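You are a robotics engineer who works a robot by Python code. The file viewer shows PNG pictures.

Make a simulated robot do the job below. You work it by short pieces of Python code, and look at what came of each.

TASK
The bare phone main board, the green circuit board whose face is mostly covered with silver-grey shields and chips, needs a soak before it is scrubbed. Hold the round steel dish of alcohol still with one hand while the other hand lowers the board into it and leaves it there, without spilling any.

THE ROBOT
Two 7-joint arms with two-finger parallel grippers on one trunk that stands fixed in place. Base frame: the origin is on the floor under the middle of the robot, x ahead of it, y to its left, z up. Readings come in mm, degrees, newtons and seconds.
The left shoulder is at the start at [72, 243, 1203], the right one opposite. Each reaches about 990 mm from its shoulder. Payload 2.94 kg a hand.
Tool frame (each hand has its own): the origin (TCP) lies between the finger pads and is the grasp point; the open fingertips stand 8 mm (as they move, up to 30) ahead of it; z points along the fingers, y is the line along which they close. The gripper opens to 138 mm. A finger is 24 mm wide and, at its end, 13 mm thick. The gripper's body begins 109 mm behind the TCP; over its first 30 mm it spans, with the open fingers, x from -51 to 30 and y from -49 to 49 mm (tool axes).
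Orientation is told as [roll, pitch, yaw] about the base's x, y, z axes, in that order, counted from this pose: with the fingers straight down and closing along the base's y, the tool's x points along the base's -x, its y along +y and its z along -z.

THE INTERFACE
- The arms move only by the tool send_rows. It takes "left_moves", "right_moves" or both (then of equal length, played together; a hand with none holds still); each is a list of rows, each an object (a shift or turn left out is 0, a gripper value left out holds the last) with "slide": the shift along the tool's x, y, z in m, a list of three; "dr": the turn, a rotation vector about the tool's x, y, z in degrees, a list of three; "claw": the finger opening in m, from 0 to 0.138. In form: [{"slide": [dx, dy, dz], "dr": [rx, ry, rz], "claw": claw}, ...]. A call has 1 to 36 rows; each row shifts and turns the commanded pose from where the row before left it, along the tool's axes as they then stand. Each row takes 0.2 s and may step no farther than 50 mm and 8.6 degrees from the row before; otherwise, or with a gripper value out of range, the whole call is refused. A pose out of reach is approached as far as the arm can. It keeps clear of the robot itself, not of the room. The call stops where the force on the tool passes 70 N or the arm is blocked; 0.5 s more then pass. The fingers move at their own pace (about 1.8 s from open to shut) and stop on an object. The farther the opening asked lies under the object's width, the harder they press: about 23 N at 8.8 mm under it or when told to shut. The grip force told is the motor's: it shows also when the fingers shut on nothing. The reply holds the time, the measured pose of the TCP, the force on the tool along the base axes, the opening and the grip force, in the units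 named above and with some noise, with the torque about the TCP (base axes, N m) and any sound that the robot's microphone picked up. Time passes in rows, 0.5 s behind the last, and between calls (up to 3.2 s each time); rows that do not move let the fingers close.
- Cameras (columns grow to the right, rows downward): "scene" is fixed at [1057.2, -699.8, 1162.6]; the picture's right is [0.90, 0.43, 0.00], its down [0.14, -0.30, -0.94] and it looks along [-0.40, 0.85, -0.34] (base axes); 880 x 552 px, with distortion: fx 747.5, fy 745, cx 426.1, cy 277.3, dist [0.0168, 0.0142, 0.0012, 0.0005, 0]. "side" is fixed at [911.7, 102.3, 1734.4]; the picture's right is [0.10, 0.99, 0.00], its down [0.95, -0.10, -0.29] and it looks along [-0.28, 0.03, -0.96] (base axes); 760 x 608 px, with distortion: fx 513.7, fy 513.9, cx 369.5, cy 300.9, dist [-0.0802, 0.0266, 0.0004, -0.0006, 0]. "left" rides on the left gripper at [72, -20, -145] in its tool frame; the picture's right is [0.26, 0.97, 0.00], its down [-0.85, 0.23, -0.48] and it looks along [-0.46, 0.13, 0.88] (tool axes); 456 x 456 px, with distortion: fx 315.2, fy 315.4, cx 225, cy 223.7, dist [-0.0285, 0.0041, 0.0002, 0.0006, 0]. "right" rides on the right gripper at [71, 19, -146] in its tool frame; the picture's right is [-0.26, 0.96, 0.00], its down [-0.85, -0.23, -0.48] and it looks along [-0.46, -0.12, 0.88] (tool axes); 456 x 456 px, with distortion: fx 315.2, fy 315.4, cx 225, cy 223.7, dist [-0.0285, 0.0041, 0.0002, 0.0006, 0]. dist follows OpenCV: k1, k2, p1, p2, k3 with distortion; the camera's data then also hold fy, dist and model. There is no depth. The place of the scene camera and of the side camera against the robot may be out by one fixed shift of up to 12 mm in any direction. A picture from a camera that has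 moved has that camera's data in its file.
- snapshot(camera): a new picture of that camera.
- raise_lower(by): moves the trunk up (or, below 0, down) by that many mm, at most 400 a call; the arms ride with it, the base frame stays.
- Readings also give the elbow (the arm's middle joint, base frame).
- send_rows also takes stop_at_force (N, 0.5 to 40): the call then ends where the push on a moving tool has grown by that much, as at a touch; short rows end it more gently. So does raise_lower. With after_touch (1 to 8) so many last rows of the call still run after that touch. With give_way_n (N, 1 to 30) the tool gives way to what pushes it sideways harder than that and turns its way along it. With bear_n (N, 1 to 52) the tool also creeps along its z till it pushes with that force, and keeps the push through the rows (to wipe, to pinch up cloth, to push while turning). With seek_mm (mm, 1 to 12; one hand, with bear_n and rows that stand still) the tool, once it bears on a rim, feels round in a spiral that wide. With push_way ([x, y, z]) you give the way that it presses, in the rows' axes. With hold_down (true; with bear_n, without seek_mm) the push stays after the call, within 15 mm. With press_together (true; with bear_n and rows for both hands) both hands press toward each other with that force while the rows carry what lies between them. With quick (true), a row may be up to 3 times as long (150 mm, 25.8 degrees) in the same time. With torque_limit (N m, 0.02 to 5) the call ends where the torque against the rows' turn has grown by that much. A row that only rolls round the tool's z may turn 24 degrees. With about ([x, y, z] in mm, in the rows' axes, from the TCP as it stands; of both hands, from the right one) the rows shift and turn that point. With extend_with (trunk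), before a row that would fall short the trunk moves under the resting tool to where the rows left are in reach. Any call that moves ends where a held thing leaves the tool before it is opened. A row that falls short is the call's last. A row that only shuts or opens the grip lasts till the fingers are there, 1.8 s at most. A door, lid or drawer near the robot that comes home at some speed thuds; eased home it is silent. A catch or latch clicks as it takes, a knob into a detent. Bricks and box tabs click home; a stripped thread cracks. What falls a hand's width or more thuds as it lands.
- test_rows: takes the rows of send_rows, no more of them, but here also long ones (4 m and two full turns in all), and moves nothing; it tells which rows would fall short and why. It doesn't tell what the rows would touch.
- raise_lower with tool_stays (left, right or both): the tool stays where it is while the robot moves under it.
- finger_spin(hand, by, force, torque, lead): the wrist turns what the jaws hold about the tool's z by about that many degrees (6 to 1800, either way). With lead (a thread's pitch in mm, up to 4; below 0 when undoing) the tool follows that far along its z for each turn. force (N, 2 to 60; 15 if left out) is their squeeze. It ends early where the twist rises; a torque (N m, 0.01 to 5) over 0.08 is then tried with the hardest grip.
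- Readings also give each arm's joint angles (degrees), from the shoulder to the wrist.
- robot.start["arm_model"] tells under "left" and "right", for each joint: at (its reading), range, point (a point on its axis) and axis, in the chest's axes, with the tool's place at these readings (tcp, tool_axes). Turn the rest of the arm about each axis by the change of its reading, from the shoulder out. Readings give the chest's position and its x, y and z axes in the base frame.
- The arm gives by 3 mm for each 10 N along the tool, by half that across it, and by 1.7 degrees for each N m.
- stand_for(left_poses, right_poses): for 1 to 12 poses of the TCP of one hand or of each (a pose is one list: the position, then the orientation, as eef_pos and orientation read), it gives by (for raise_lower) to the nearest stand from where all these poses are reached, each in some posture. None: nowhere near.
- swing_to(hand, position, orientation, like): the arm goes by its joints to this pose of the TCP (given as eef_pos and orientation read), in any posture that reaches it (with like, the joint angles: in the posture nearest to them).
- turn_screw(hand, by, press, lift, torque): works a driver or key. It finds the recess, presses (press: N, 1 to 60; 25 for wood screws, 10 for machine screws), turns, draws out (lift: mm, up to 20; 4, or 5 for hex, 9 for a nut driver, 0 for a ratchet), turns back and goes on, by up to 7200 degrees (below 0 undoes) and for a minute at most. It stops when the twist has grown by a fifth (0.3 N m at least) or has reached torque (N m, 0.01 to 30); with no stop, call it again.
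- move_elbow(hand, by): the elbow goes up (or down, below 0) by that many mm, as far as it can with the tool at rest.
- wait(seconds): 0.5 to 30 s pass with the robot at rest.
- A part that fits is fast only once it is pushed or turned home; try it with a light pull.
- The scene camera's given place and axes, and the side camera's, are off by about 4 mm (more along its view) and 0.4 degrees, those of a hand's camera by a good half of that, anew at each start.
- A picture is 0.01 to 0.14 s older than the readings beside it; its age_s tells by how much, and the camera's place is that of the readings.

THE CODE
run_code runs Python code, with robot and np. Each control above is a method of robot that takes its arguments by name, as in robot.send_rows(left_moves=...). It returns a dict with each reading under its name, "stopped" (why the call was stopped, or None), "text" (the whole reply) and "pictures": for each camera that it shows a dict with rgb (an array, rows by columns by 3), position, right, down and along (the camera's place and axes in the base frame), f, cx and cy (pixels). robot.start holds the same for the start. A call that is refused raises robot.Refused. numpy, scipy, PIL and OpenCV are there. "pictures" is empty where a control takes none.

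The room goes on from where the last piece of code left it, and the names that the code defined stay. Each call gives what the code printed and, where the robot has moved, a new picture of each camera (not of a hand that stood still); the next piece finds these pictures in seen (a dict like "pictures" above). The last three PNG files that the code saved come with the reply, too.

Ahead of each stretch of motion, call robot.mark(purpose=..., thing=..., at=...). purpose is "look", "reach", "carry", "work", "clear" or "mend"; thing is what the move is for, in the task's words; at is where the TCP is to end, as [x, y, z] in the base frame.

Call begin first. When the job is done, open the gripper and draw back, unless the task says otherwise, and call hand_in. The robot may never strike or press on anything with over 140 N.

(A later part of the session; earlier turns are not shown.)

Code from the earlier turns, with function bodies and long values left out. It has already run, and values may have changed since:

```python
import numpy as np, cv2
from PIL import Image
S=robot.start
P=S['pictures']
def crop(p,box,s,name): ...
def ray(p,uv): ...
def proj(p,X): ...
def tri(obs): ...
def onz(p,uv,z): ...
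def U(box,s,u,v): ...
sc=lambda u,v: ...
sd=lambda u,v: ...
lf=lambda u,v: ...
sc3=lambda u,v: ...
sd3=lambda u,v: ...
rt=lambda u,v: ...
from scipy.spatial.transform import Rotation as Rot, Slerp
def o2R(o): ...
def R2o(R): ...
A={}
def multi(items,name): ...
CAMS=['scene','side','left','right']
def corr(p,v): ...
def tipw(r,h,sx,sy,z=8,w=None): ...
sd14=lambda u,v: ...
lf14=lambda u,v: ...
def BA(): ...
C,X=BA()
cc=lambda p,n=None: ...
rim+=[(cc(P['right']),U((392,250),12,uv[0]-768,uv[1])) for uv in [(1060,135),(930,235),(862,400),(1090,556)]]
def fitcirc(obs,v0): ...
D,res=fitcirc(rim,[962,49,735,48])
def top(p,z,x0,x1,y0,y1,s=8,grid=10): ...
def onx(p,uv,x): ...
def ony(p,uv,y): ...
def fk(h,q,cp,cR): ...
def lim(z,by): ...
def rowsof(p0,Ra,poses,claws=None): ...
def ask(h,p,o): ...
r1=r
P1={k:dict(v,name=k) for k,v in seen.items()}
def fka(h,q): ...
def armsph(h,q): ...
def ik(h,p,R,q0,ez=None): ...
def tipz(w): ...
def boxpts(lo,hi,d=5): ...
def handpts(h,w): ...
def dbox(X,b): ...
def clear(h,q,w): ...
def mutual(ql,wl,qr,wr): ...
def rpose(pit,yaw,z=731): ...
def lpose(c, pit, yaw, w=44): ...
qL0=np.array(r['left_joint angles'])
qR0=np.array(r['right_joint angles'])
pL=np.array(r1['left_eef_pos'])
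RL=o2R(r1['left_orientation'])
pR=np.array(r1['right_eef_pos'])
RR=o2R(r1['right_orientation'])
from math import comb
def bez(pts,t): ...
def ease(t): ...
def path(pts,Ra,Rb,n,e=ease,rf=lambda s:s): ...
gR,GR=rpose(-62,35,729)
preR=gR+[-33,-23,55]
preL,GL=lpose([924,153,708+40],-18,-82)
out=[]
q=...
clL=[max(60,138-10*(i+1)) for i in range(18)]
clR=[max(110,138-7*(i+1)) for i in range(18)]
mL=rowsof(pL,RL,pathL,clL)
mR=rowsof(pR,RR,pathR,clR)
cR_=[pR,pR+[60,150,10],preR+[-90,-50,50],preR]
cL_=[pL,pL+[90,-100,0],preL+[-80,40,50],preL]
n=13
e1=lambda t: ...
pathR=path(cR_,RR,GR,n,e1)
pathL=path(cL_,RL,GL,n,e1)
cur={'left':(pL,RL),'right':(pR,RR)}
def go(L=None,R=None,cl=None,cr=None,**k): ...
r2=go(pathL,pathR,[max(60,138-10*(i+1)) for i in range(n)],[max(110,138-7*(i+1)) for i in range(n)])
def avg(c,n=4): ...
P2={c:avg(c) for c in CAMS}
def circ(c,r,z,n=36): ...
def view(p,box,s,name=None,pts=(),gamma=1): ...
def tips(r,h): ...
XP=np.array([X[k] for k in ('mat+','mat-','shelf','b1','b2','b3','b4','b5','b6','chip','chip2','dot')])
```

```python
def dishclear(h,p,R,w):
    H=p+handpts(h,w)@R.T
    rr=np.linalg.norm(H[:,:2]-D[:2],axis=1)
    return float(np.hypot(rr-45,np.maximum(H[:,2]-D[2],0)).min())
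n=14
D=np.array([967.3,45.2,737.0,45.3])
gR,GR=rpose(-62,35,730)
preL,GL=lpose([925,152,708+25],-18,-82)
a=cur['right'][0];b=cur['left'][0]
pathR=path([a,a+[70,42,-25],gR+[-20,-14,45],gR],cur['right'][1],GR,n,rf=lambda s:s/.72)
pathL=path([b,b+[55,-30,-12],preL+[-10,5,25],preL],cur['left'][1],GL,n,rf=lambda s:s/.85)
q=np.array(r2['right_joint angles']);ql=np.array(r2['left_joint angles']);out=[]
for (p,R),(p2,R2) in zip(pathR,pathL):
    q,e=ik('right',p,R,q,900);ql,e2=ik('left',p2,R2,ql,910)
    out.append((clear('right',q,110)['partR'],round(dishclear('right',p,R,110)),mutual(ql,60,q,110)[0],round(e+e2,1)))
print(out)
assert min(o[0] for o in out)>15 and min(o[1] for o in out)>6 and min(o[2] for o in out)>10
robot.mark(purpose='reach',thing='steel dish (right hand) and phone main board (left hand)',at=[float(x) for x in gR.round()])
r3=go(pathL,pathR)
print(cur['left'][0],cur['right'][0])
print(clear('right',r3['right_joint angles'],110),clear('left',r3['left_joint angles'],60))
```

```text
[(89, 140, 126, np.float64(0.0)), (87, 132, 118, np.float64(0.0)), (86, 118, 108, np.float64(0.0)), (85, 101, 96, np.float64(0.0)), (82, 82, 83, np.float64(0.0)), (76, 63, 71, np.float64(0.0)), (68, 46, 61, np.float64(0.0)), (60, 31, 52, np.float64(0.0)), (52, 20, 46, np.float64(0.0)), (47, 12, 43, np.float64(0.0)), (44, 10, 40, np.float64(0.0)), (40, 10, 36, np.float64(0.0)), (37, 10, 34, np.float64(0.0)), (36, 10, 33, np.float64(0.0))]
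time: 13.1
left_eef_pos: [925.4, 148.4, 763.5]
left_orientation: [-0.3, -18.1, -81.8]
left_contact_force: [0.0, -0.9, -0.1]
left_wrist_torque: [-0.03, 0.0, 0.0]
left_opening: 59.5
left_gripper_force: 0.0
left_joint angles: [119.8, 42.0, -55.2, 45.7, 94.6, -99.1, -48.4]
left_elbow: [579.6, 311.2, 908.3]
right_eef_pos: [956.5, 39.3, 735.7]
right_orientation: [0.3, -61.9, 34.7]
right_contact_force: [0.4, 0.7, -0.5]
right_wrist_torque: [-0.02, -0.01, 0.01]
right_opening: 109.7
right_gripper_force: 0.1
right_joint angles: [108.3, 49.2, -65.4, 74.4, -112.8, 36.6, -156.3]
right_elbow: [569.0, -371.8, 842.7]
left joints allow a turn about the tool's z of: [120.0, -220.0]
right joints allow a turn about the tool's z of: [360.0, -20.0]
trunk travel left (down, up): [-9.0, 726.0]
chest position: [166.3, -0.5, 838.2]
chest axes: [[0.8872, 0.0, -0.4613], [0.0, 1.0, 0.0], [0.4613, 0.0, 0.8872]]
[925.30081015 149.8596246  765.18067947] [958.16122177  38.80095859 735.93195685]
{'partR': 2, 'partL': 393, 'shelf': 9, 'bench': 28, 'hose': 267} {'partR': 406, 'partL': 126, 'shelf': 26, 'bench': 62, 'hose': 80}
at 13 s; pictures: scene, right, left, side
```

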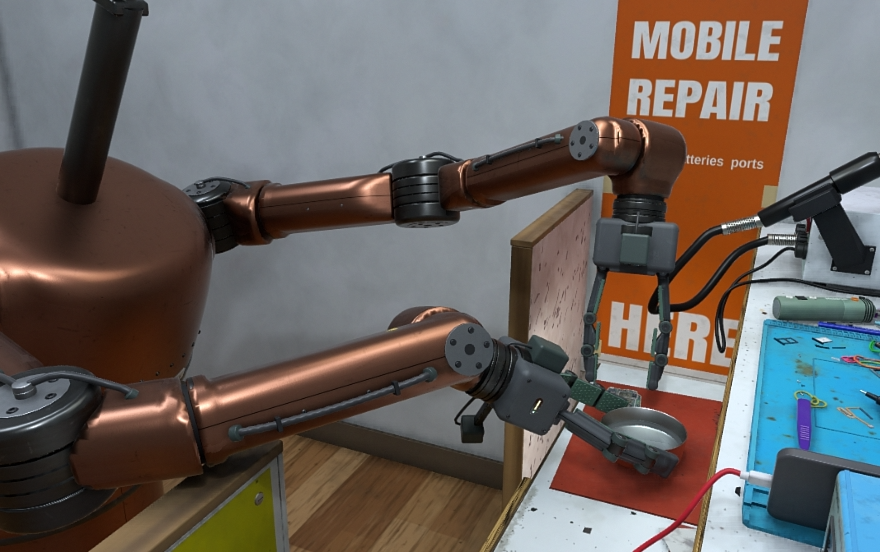

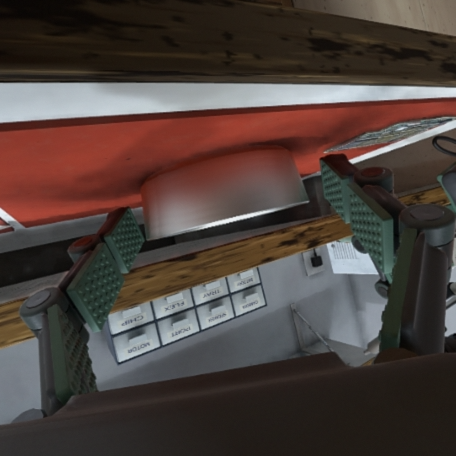

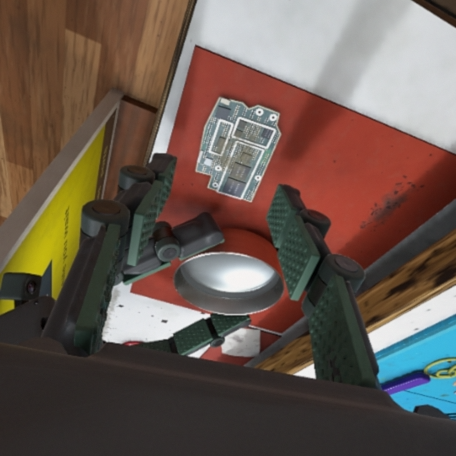

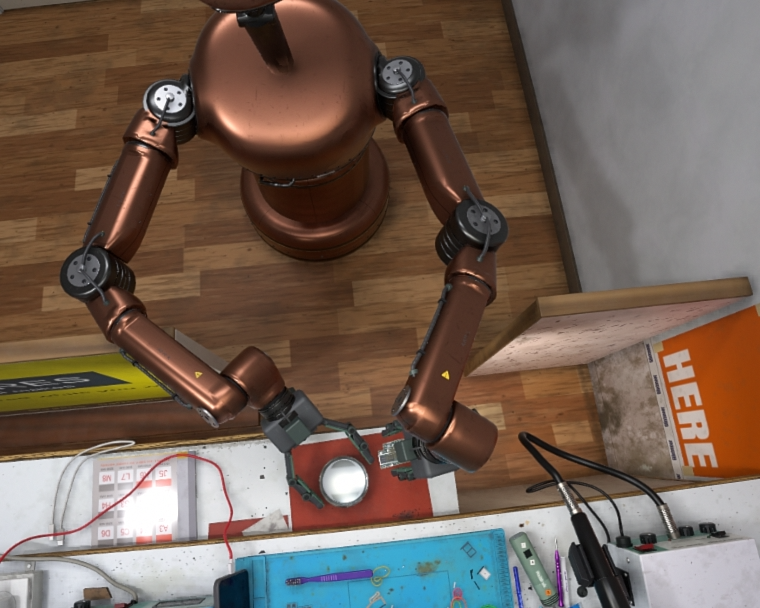

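```python
P3={c:avg(c) for c in CAMS}
view(P3['scene'],(60,370,340,552),5,'a.png',gamma=.6)
view(P3['right'],(90,100,456,270),4,'b.png',[XP,circ(D,D[3],D[2]),tips(r3,'right'),circ(D,41,708)])
view(P3['left'],(140,85,310,335),6,'c.png',[XP,circ(D,D[3],D[2]),tips(r3,'left'),tips(r3,'right')])
```

```text
at 13 s; pictures: a.png, b.png, c.png
```

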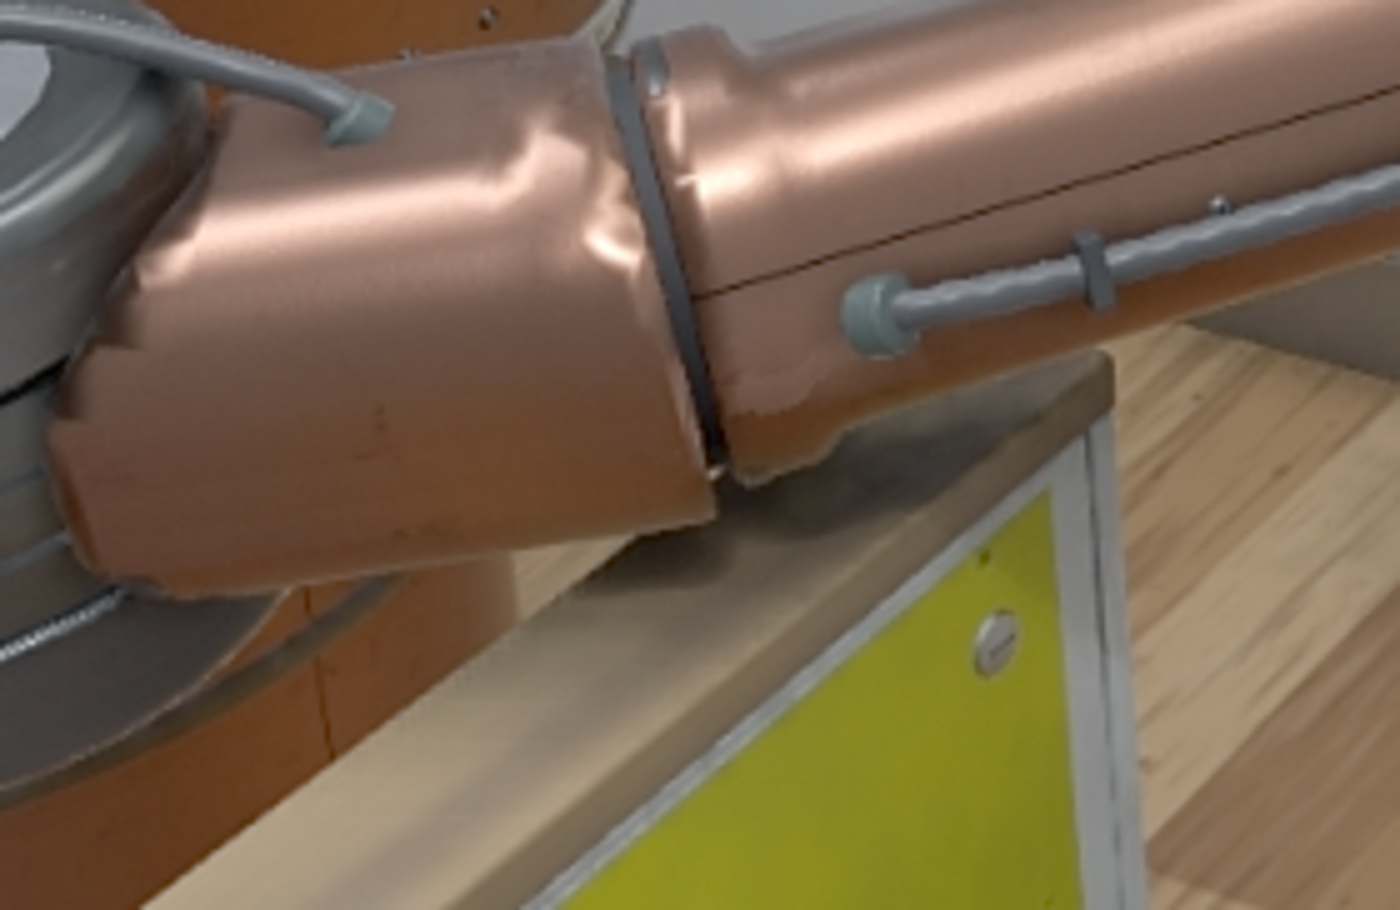

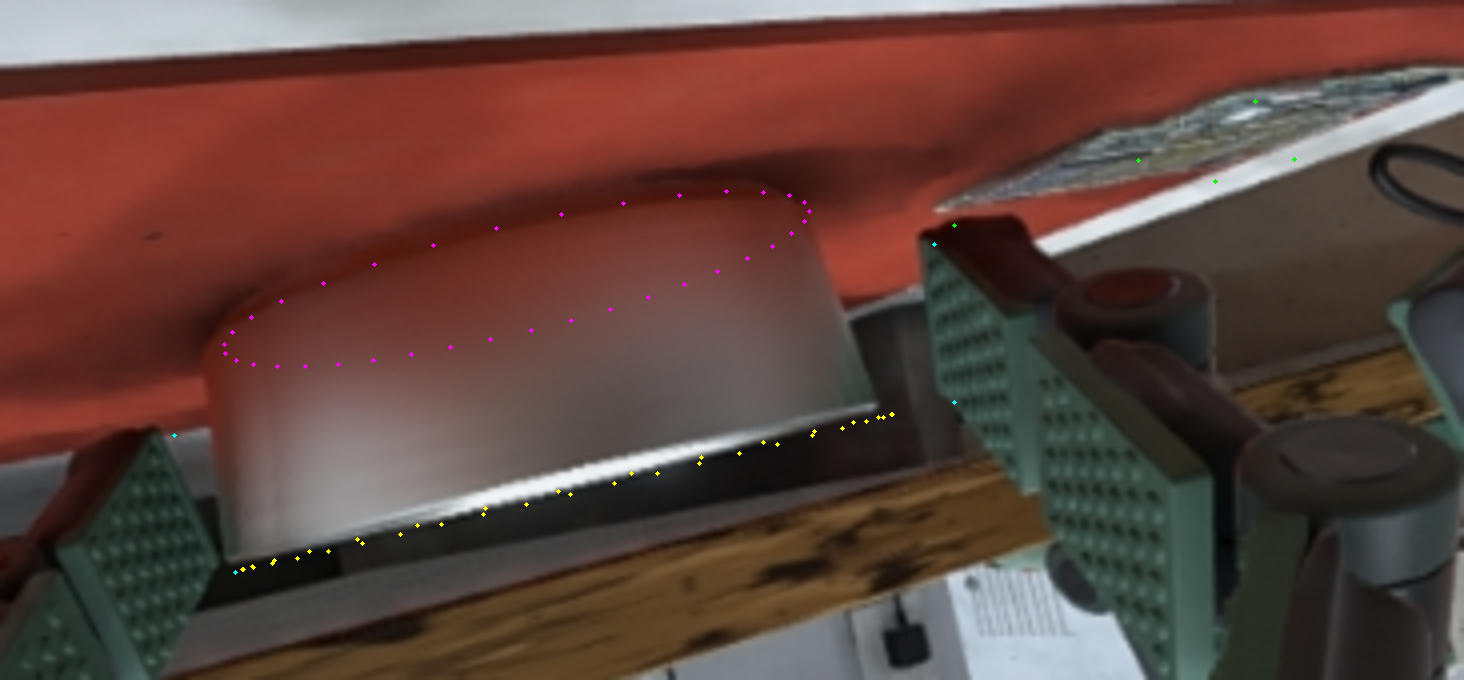

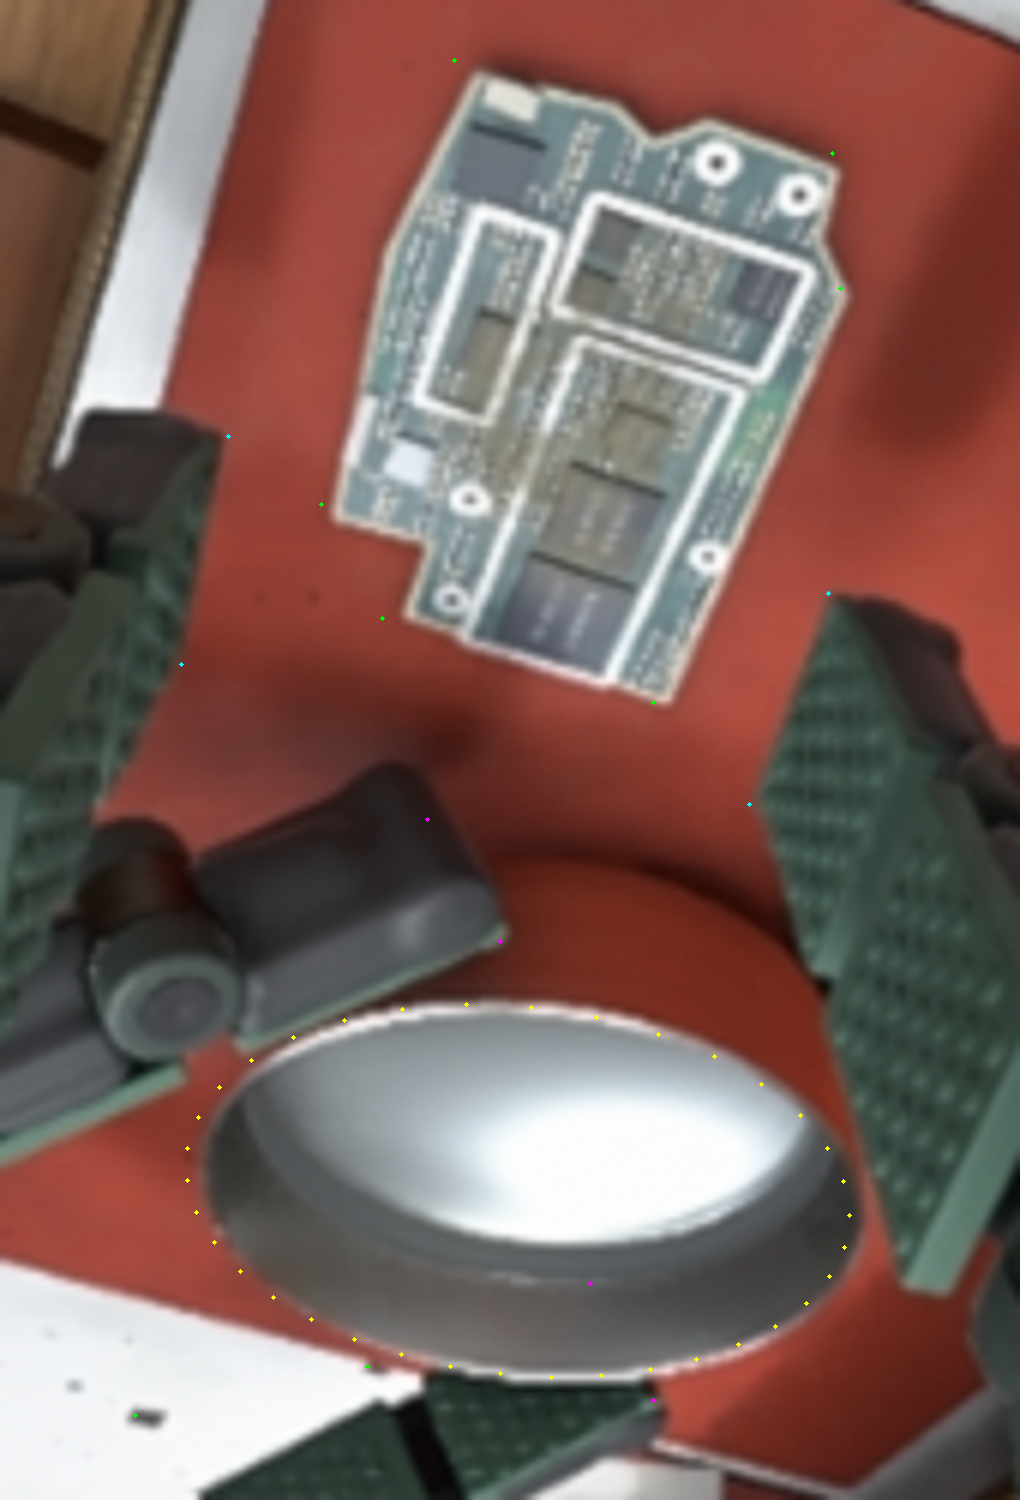

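```python
robot.mark(purpose='reach',thing='steel dish',at=[float(x) for x in gR.round()])
r4=robot.move_elbow(hand='right',by=65)
print(r4['text'])
print(clear('right',r4['right_joint angles'],110))
P4={c:avg(c,6) for c in CAMS}
# mount of the hand cameras in the tool frame, from several readings
MT={}
for h in ('left','right'):
    L_=[]
    for rr,pp in ((S,P[h]),(r2,r2['pictures'][h]),(r3,r3['pictures'][h]),(r1,P1[h]),(r4,P4[h])):
        R=o2R(rr[h+'_orientation']);M=np.stack([pp['right'],pp['down'],pp['along']],1)
        L_.append((R.T@(pp['position']-np.array(rr[h+'_eef_pos'])),R.T@M))
        print(h,L_[-1][0].round(2),Rot.from_matrix(L_[-1][1]).as_euler('xyz',degrees=True).round(2))
    MT[h]=(np.mean([a for a,b in L_[:3]],0),Rot.from_matrix([b for a,b in L_[:3]]).mean().as_matrix())
def toolof(p):
    h=p['name'];M=np.stack([p['right'],p['down'],p['along']],1);R=Rot.from_matrix(M@MT[h][1].T).as_matrix()
    return p['position']-R@MT[h][0],R
for h in ('left','right'):
    for PP in (P2,P3,P4):
        t,R=toolof(PP[h]);print(h,t.round(1),R2o(R).round(2))
def tipsP(p,w):
    t,R=toolof(p);return np.array([t+R@[sx*12,sy*w/2,tipz(w)] for sx in (1,-1) for sy in (1,-1)])
view(P4['right'],(90,100,456,270),4,'b.png',[XP,circ(D,D[3],D[2]),tipsP(P4['right'],110),circ(D,41,708)])
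view(P4['left'],(140,85,310,335),6,'c.png',[XP,circ(D,D[3],D[2]),tipsP(P4['left'],59.5),tipsP(P4['right'],110)])
```

```text
time: 14.4
left_eef_pos: [925.3, 148.0, 763.8]
left_orientation: [-0.3, -18.1, -81.8]
left_contact_force: [-0.7, 0.0, 0.2]
left_wrist_torque: [0.01, 0.05, -0.03]
left_opening: 59.5
left_gripper_force: 0.1
left_joint angles: [119.8, 41.9, -55.2, 45.7, 94.6, -99.1, -48.4]
left_elbow: [580.8, 309.6, 909.9]
right_eef_pos: [957.3, 39.0, 734.3]
right_orientation: [0.5, -61.9, 34.6]
right_contact_force: [-0.3, 0.0, -0.4]
right_wrist_torque: [0.04, -0.01, 0.01]
right_opening: 109.7
right_gripper_force: 0.1
right_joint angles: [121.4, 51.2, -88.2, 73.9, -104.2, 25.3, -148.7]
right_elbow: [560.7, -363.5, 913.6]
trunk travel left (down, up): [-9.0, 726.0]
chest position: [166.3, -0.5, 838.6]
chest axes: [[0.8874, -0.0001, -0.461], [0.0001, 1.0, -0.0001], [0.461, 0.0, 0.8874]]
{'partR': 44, 'partL': 393, 'shelf': 8, 'bench': 29, 'hose': 267}
Traceback (most recent call last):
  File "code21", line 11, in <module>
    for rr,pp in ((S,P[h]),(r2,r2['pictures'][h]),(r3,r3['pictures'][h]),(r1,P1[h]),(r4,P4[h])):
                               ~~~~~~~~~~~~~~^^^
KeyError: 'left'
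at 14 s; pictures: scene, side
```

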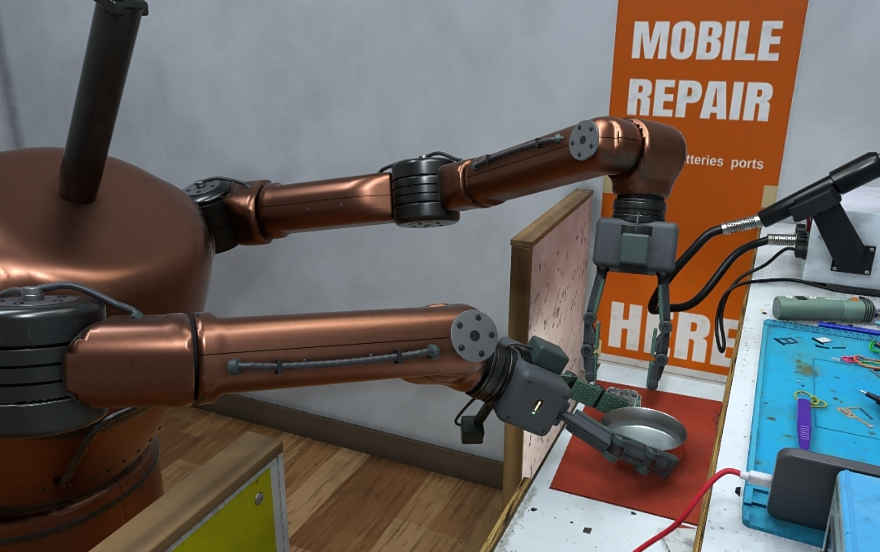

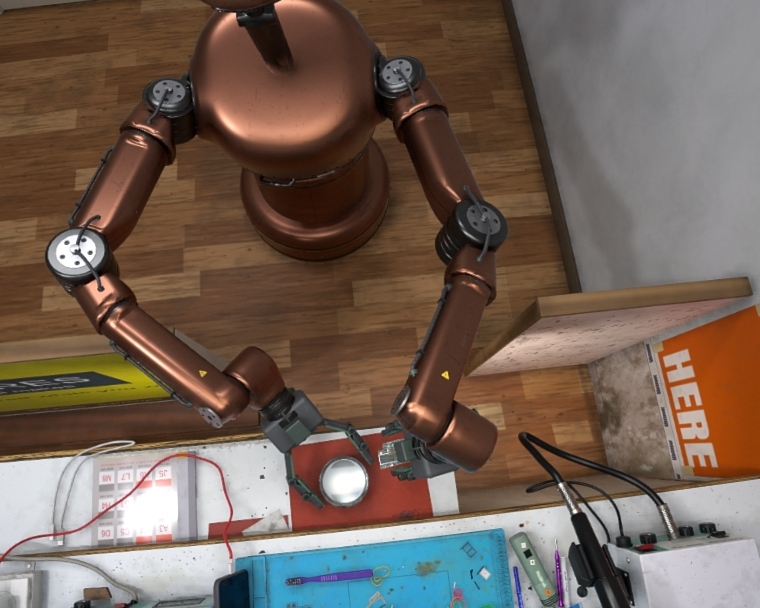

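```python
MT={}
for h in ('left','right'):
    L_=[]
    for rr,pp in ((S,P[h]),(r2,P2[h]),(r3,P3[h]),(r1,P1[h]),(r4,P4[h])):
        R=o2R(rr[h+'_orientation']);M=np.stack([pp['right'],pp['down'],pp['along']],1)
        L_.append((R.T@(pp['position']-np.array(rr[h+'_eef_pos'])),R.T@M))
        print(h,L_[-1][0].round(2),Rot.from_matrix(L_[-1][1]).as_euler('xyz',degrees=True).round(2))
    MT[h]=(np.mean([a for a,b in L_],0),Rot.from_matrix([b for a,b in L_]).mean().as_matrix())
def toolof(p):
    h=p['name'];M=np.stack([p['right'],p['down'],p['along']],1);R=Rot.from_matrix(M@MT[h][1].T).as_matrix()
    return p['position']-R@MT[h][0],R
for h in ('left','right'):
    for PP in (P,A,P2,P3,P4):
        t,R=toolof(PP[h]);print(h,t.round(1),R2o(R).round(2))
print([robot.snapshot(camera='left')['pictures']['left']['position'] for i in range(3)])
def tipsP(p,w):
    t,R=toolof(p);return np.array([t+R@[sx*12,sy*w/2,tipz(w)] for sx in (1,-1) for sy in (1,-1)])
view(P4['right'],(90,100,456,270),4,'b.png',[XP,circ(D,D[3],D[2]),tipsP(P4['right'],110),circ(D,41,708)])
view(P4['left'],(140,85,310,335),6,'c.png',[XP,circ(D,D[3],D[2]),tipsP(P4['left'],59.5),tipsP(P4['right'],110)])
view(P4['scene'],(560,330,720,500),7,'a.png',[XP,circ(D,D[3],D[2]),tipsP(P4['left'],59.5),tipsP(P4['right'],110)])
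```

```text
left [  70.93  -19.88 -145.5 ] [-2.835e+01 -6.000e-02  7.478e+01]
left [  72.82  -19.13 -145.49] [-2.844e+01  3.000e-02  7.487e+01]
left [  71.41  -20.03 -145.49] [-2.843e+01 -1.000e-02  7.475e+01]
left [  71.27  -19.07 -146.28] [-28.24  -0.11  74.8 ]
left [  71.39  -19.93 -145.48] [-2.842e+01 -5.000e-02  7.473e+01]
right [  71.1    21.25 -144.86] [-28.35   0.   105.24]
right [  70.12   18.89 -144.76] [-2.8350e+01  1.0000e-01  1.0498e+02]
right [  72.86   19.   -144.  ] [-2.8330e+01  8.0000e-02  1.0522e+02]
right [  70.98   19.88 -144.12] [-2.8440e+01  3.0000e-02  1.0525e+02]
right [  71.29   19.87 -142.9 ] [-2.8470e+01 -6.0000e-02  1.0519e+02]
left [ 601.6  377.2 1058.4] [-0.03  0.02  0.1 ]
left [ 601.6  377.2 1058.4] [-0.03  0.02  0.1 ]
left [828.6 201.5 820.6] [ -3.3  -12.35 -54.98]
left [925.2 148.1 763.5] [ -0.27 -18.15 -81.76]
left [925.1 147.7 763.8] [ -0.32 -18.14 -81.74]
right [ 589.9 -237.8 1057.9] [ 0.08  0.05 -0.07]
right [ 589.9 -237.8 1057.9] [ 0.08  0.05 -0.07]
right [815.5 -35.7 829.5] [  5.9  -41.9   20.36]
right [956.4  38.4 734.1] [  0.45 -61.86  34.6 ]
right [958.3  39.4 733.9] [  0.41 -61.96  34.58]
[array([890.2, 257.2, 880. ]), array([890.2, 257.2, 880. ]), array([890.2, 257.2, 880. ])]
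at 14 s; pictures: b.png, c.png, a.png
```

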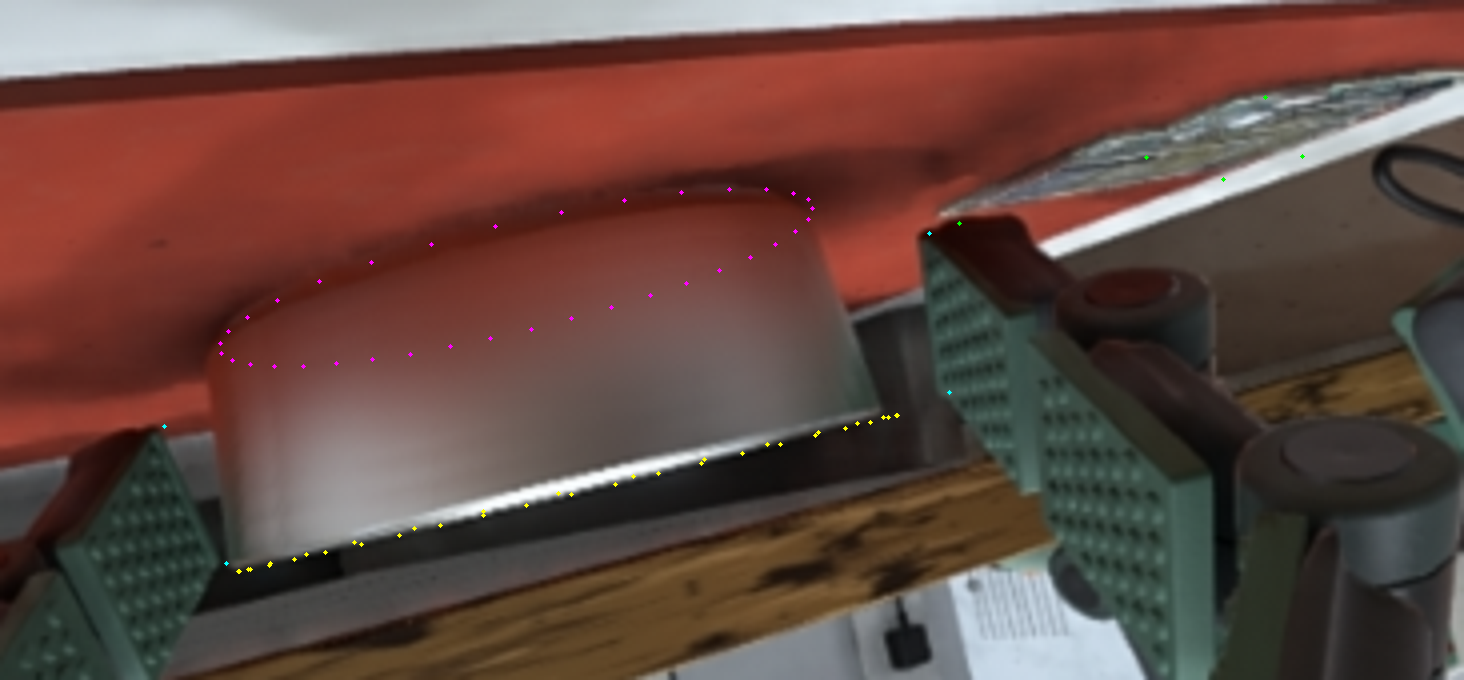

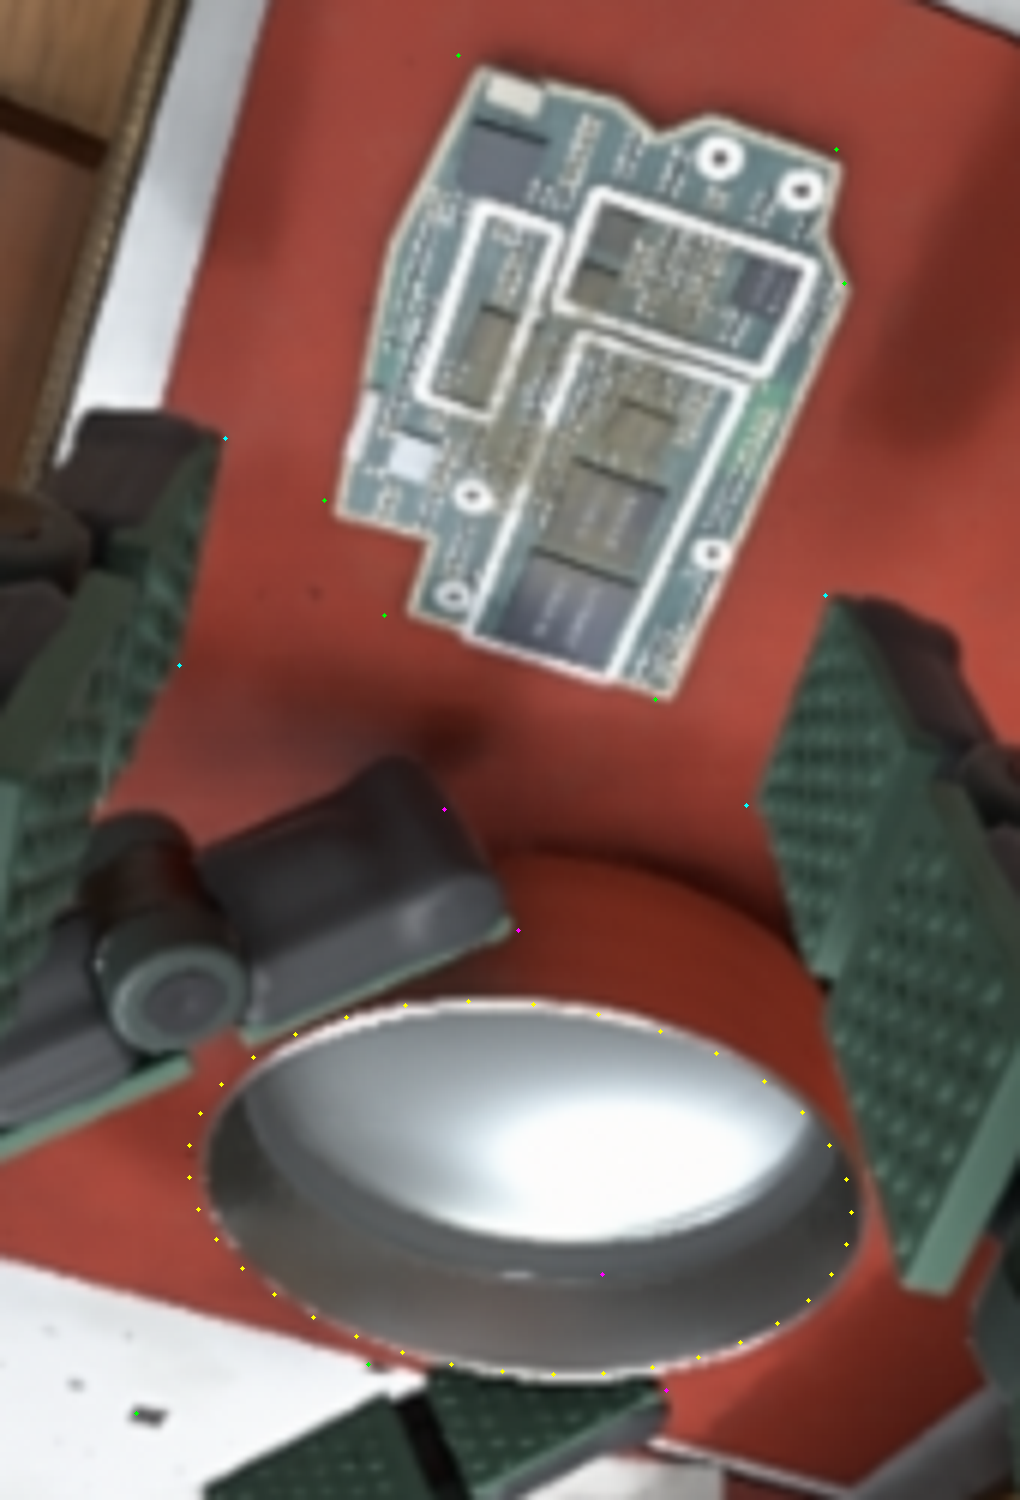

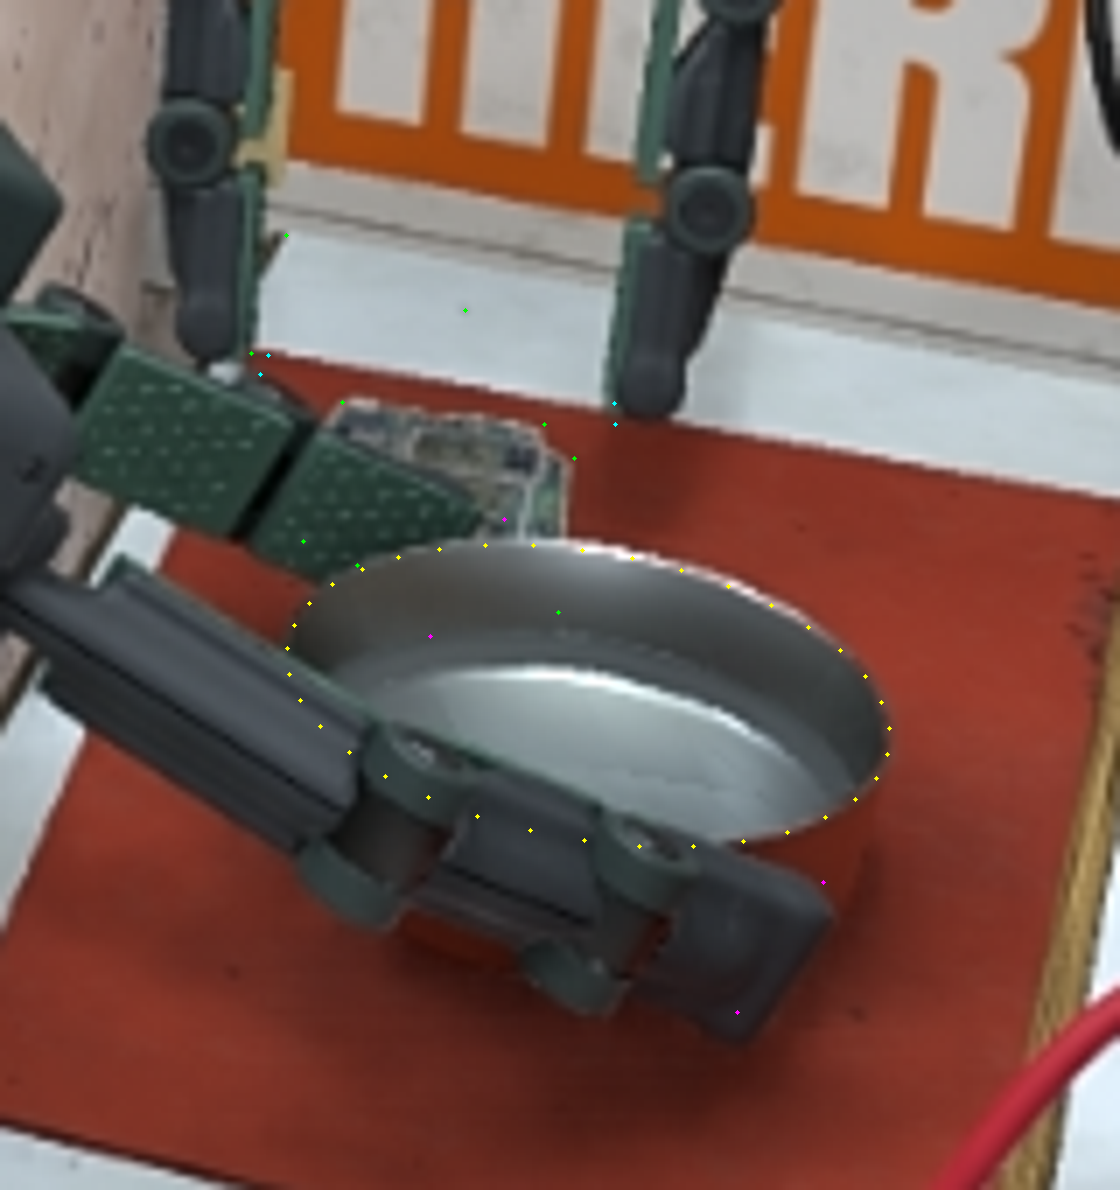

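```python
l4=lambda u,v:(cc(P4['left']),U((140,85),6,u,v))
l2=lambda u,v:(cc(P2['left']),U((105,140),6,u,v))
rr2=lambda u,v:(cc(P2['right']),U((190,95),7,u,v))
rr4=lambda u,v:(cc(P4['right']),U((90,100),4,u,v))
rr3=lambda u,v:(cc(P3['right']),U((90,100),4,u,v))
s12=lambda u,v:(cc(P['scene']),U((590,395),12,u,v))
print('ring',tri([l4(471,495),l2(845,572)]),tri([l4(710,553),l2(962,657)]))
print('b3',tri([l4(671,697),l2(880,720),rr2(742,445),rr4(940,215),rr3(936,210)]))
print('b2',tri([l4(337,514),l2(754,545),rr2(905,270),s12(152,142)]))
print('b1',tri([l4(480,67),rr2(1213,232)]))
print('white',tri([l4(412,460),l2(823,538),rr2(957,290),s12(227,96),rr4(1250,118)]))
print('matdot',tri([l2(321,885),rr2(32,403),s12(40,883),rr4(157,243),rr3(153,236)]))
print('matdot2',tri([l4(316,592),l2(701,579)]))
outl=[(480,66),(548,86),(622,100),(656,134),(714,116),(841,165),(828,232),(851,290),(672,698),(409,611),(428,541),(336,515),(390,245)]
for z in (707,708,709):
    B=np.array([onz(*l4(*uv),z) for uv in outl])
    m=cv2.moments(B[:,:2].astype(np.float32));print(z,'centroid',m['m10']/m['m00'],m['m01']/m['m00'],'circle',cv2.minEnclosingCircle(B[:,:2].astype(np.float32)))
B=np.array([onz(*l4(*uv),708) for uv in outl]);print(B.round(1))
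for i,j in ((7,8),(12,11)): d=B[j]-B[i];print('edge az',np.degrees(np.arctan2(d[1],d[0])))
t,R=toolof(P4['left']);print('lateral',((B-t)@R[:,1]).round(1))
rimL=[l4(*uv) for uv in [(208,1160),(255,1075),(400,1010),(550,1000),(700,1042),(820,1125),(861,1215),(800,1320),(620,1378),(440,1362),(280,1280)]]
print(fitcirc(rimL+rim[:12],D))
rim2=[l2(*uv) for uv in [(390,980),(455,888),(590,861),(740,894),(840,970),(868,1040),(790,1130),(670,1156),(520,1122)]]
rimR=[rr2(*uv) for uv in [(108,730),(200,612),(350,545),(520,518),(652,590),(560,712),(420,785),(260,812)]]
print(fitcirc(rimL+rim2+rimR+rim[:12],D))
# finger tips of the left hand in its tool frame
for uv,sx in (((221,428),12),((834,597),12),((758,803),-12)):
    o,d=ray(*l4(*uv));o=R.T@(o-t);d=R.T@d;print('tip',(o+d*(sx-o[0])/d[0]).round(1),(o+d*(28.5-o[2])/d[2]).round(1))
```

```text
ring (array([922.6, 132.7, 707.2]), [0.7, 0.7]) (array([949.9, 137.2, 707.2]), [0.6, 0.6])
b3 (array([955.2, 115.5, 707.2]), [0.6, 1.2, 0.1, 0.9, 0.3])
b2 (array([908.9, 123.7, 708.3]), [1.1, 1.5, 1.6, 2.0])
b1 (array([905.4, 177.6, 707.6]), [0.2, 0.2])
white (array([914.2, 134.7, 709. ]), [0.7, 1.5, 0.6, 2.3, 1.8])
matdot (array([928.1, -11.5, 706.7]), [1.0, 0.7, 1.4, 0.2, 1.1])
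matdot2 (array([911.6, 109.1, 704. ]), [0.7, 0.7])
707 centroid 929.5922144082725 147.43452497954615 circle ((930.7716064453125, 146.02011108398438), 40.149749755859375)
708 centroid 929.3803091913342 148.05778156326272 circle ((930.5528564453125, 146.65158081054688), 39.91672897338867)
709 centroid 929.1683914143263 148.68103836832412 circle ((930.3341064453125, 147.2830352783203), 39.68369674682617)
[[905.5 177.7 708. ]
 [912.  178.6 708. ]
 [918.8 180.3 708. ]
 [923.1 178.7 708. ]
 [927.2 182.6 708. ]
 [940.2 183.3 708. ]
 [942.5 176.8 708. ]
 [947.6 172.3 708. ]
 [955.6 115.6 708. ]
 [922.2 113.8 708. ]
 [920.6 124.3 708. ]
 [909.9 123.1 708. ]
 [904.1 157.  708. ]]
edge az -81.93655240908133
edge az -80.23632580860846
lateral [-14.9  -8.3  -1.3   2.7   7.3  20.3  21.6  26.1  26.   -7.4  -7.4 -18.2
 -19.2]
(array([968.39707771,  45.8033033 , 737.16293186,  45.17722347]), array([-1.49027268, -1.2646487 , -0.15943637,  1.15075203,  0.23143432,
       -0.24169252,  0.21091219,  0.9675621 ,  1.53184133,  0.50204722,
       -2.38334967,  1.27197221,  0.22786411,  1.00012488,  0.41208037,
       -0.60326727, -1.00772616, -1.00312693, -0.76085357, -0.27903305,
       -0.16888306,  0.4017588 ,  1.45394043]))
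(array([968.22022662,  45.77190222, 736.85144607,  45.46176039]), array([-1.90733343, -1.89364637, -0.89081972,  0.45300535, -0.3468333 ,
       -0.59183114,  0.11653903,  1.17767088,  1.89586075,  0.78011873,
       -2.41325475, -0.16329795,  0.9248652 ,  1.47982911,  1.42164718,
        0.63307925,  0.94841108, -0.55594122,  0.30728992, -1.03247159,
        0.97487267,  1.65388959,  0.7322514 ,  0.14814482, -1.53789581,
       -2.25302367,  1.24137661,  0.94850892,  0.78689671,  0.07191468,
        1.12300292,  0.69928227, -0.26529754, -0.73527278, -1.07646705,
       -1.14812838, -0.96920182, -0.98564142, -0.4399197 ,  0.68782058]))
tip [ 12.  -30.5  31.6] [ 13.  -30.3  28.5]
tip [12.  30.7 29.1] [12.2 30.6 28.5]
tip [-12.   31.2  30.2] [-11.2  30.7  28.5]
at 14 s; pictures: none, as the robot has not moved
```

```python
n=9
b=cur['left'][0]
gL,GL=lpose([927.6,155.2,706+5],-18,-82,54)
pathL=path([b,(b+gL)/2+[1,1.5,0],gL],GL,GL,n)
a=cur['right'][0]
pathR=[(a,GR)]*n
robot.mark(purpose='reach',thing='steel dish (right hand grips it) and phone main board (left hand)',at=[float(x) for x in gL.round()])
r5=go(pathL,pathR,[57,54]+[54]*7,[104,99,95,92,89,86,83,83,83])
print(gL)
P5={c:avg(c) for c in CAMS}
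for h in ('left','right'):
    t,R=toolof(P5[h]);print(h,t.round(1),R2o(R).round(2))
view(P5['right'],(90,100,456,270),4,'b.png',[B,circ(D,D[3],D[2]),tipsP(P5['left'],54)])
view(P5['left'],(140,85,310,335),6,'c.png',[B,circ(D,D[3],D[2]),tipsP(P5['left'],54)])
view(P5['scene'],(560,330,720,500),7,'a.png',[circ(D,D[3],D[2]),tipsP(P5['left'],54)])
```

```text
time: 17.6
left_eef_pos: [925.8, 151.5, 740.9]
left_orientation: [-0.5, -18.0, -81.8]
left_contact_force: [0.5, -0.2, 0.6]
left_wrist_torque: [0.01, -0.01, 0.02]
left_opening: 53.8
left_gripper_force: 0.0
left_joint angles: [117.4, 42.3, -54.9, 47.2, 94.1, -97.6, -48.5]
left_elbow: [579.5, 317.1, 894.0]
right_eef_pos: [956.9, 39.1, 734.8]
right_orientation: [0.6, -61.7, 34.3]
right_contact_force: [-1.2, 0.1, 0.7]
right_wrist_torque: [0.01, 0.01, -0.02]
right_opening: 89.9
right_gripper_force: 14.2
right_joint angles: [121.4, 51.1, -88.1, 73.9, -103.9, 25.7, -148.9]
right_elbow: [560.7, -363.5, 913.6]
left joints allow a turn about the tool's z of: [120.0, -220.0]
right joints allow a turn about the tool's z of: [360.0, -30.0]
trunk travel left (down, up): [-9.0, 726.0]
chest position: [166.2, -0.5, 838.7]
chest axes: [[0.8875, 0.0, -0.4608], [0.0, 1.0, -0.0001], [0.4608, 0.0, 0.8875]]
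[927.92087728 152.91683949 742.73691339]
left [925.8 151.6 740.8] [ -0.32 -18.11 -81.92]
right [956.5  37.5 734.1] [  0.51 -61.66  34.38]
at 18 s; pictures: scene, right, left, side, b.png, c.png, a.png
```

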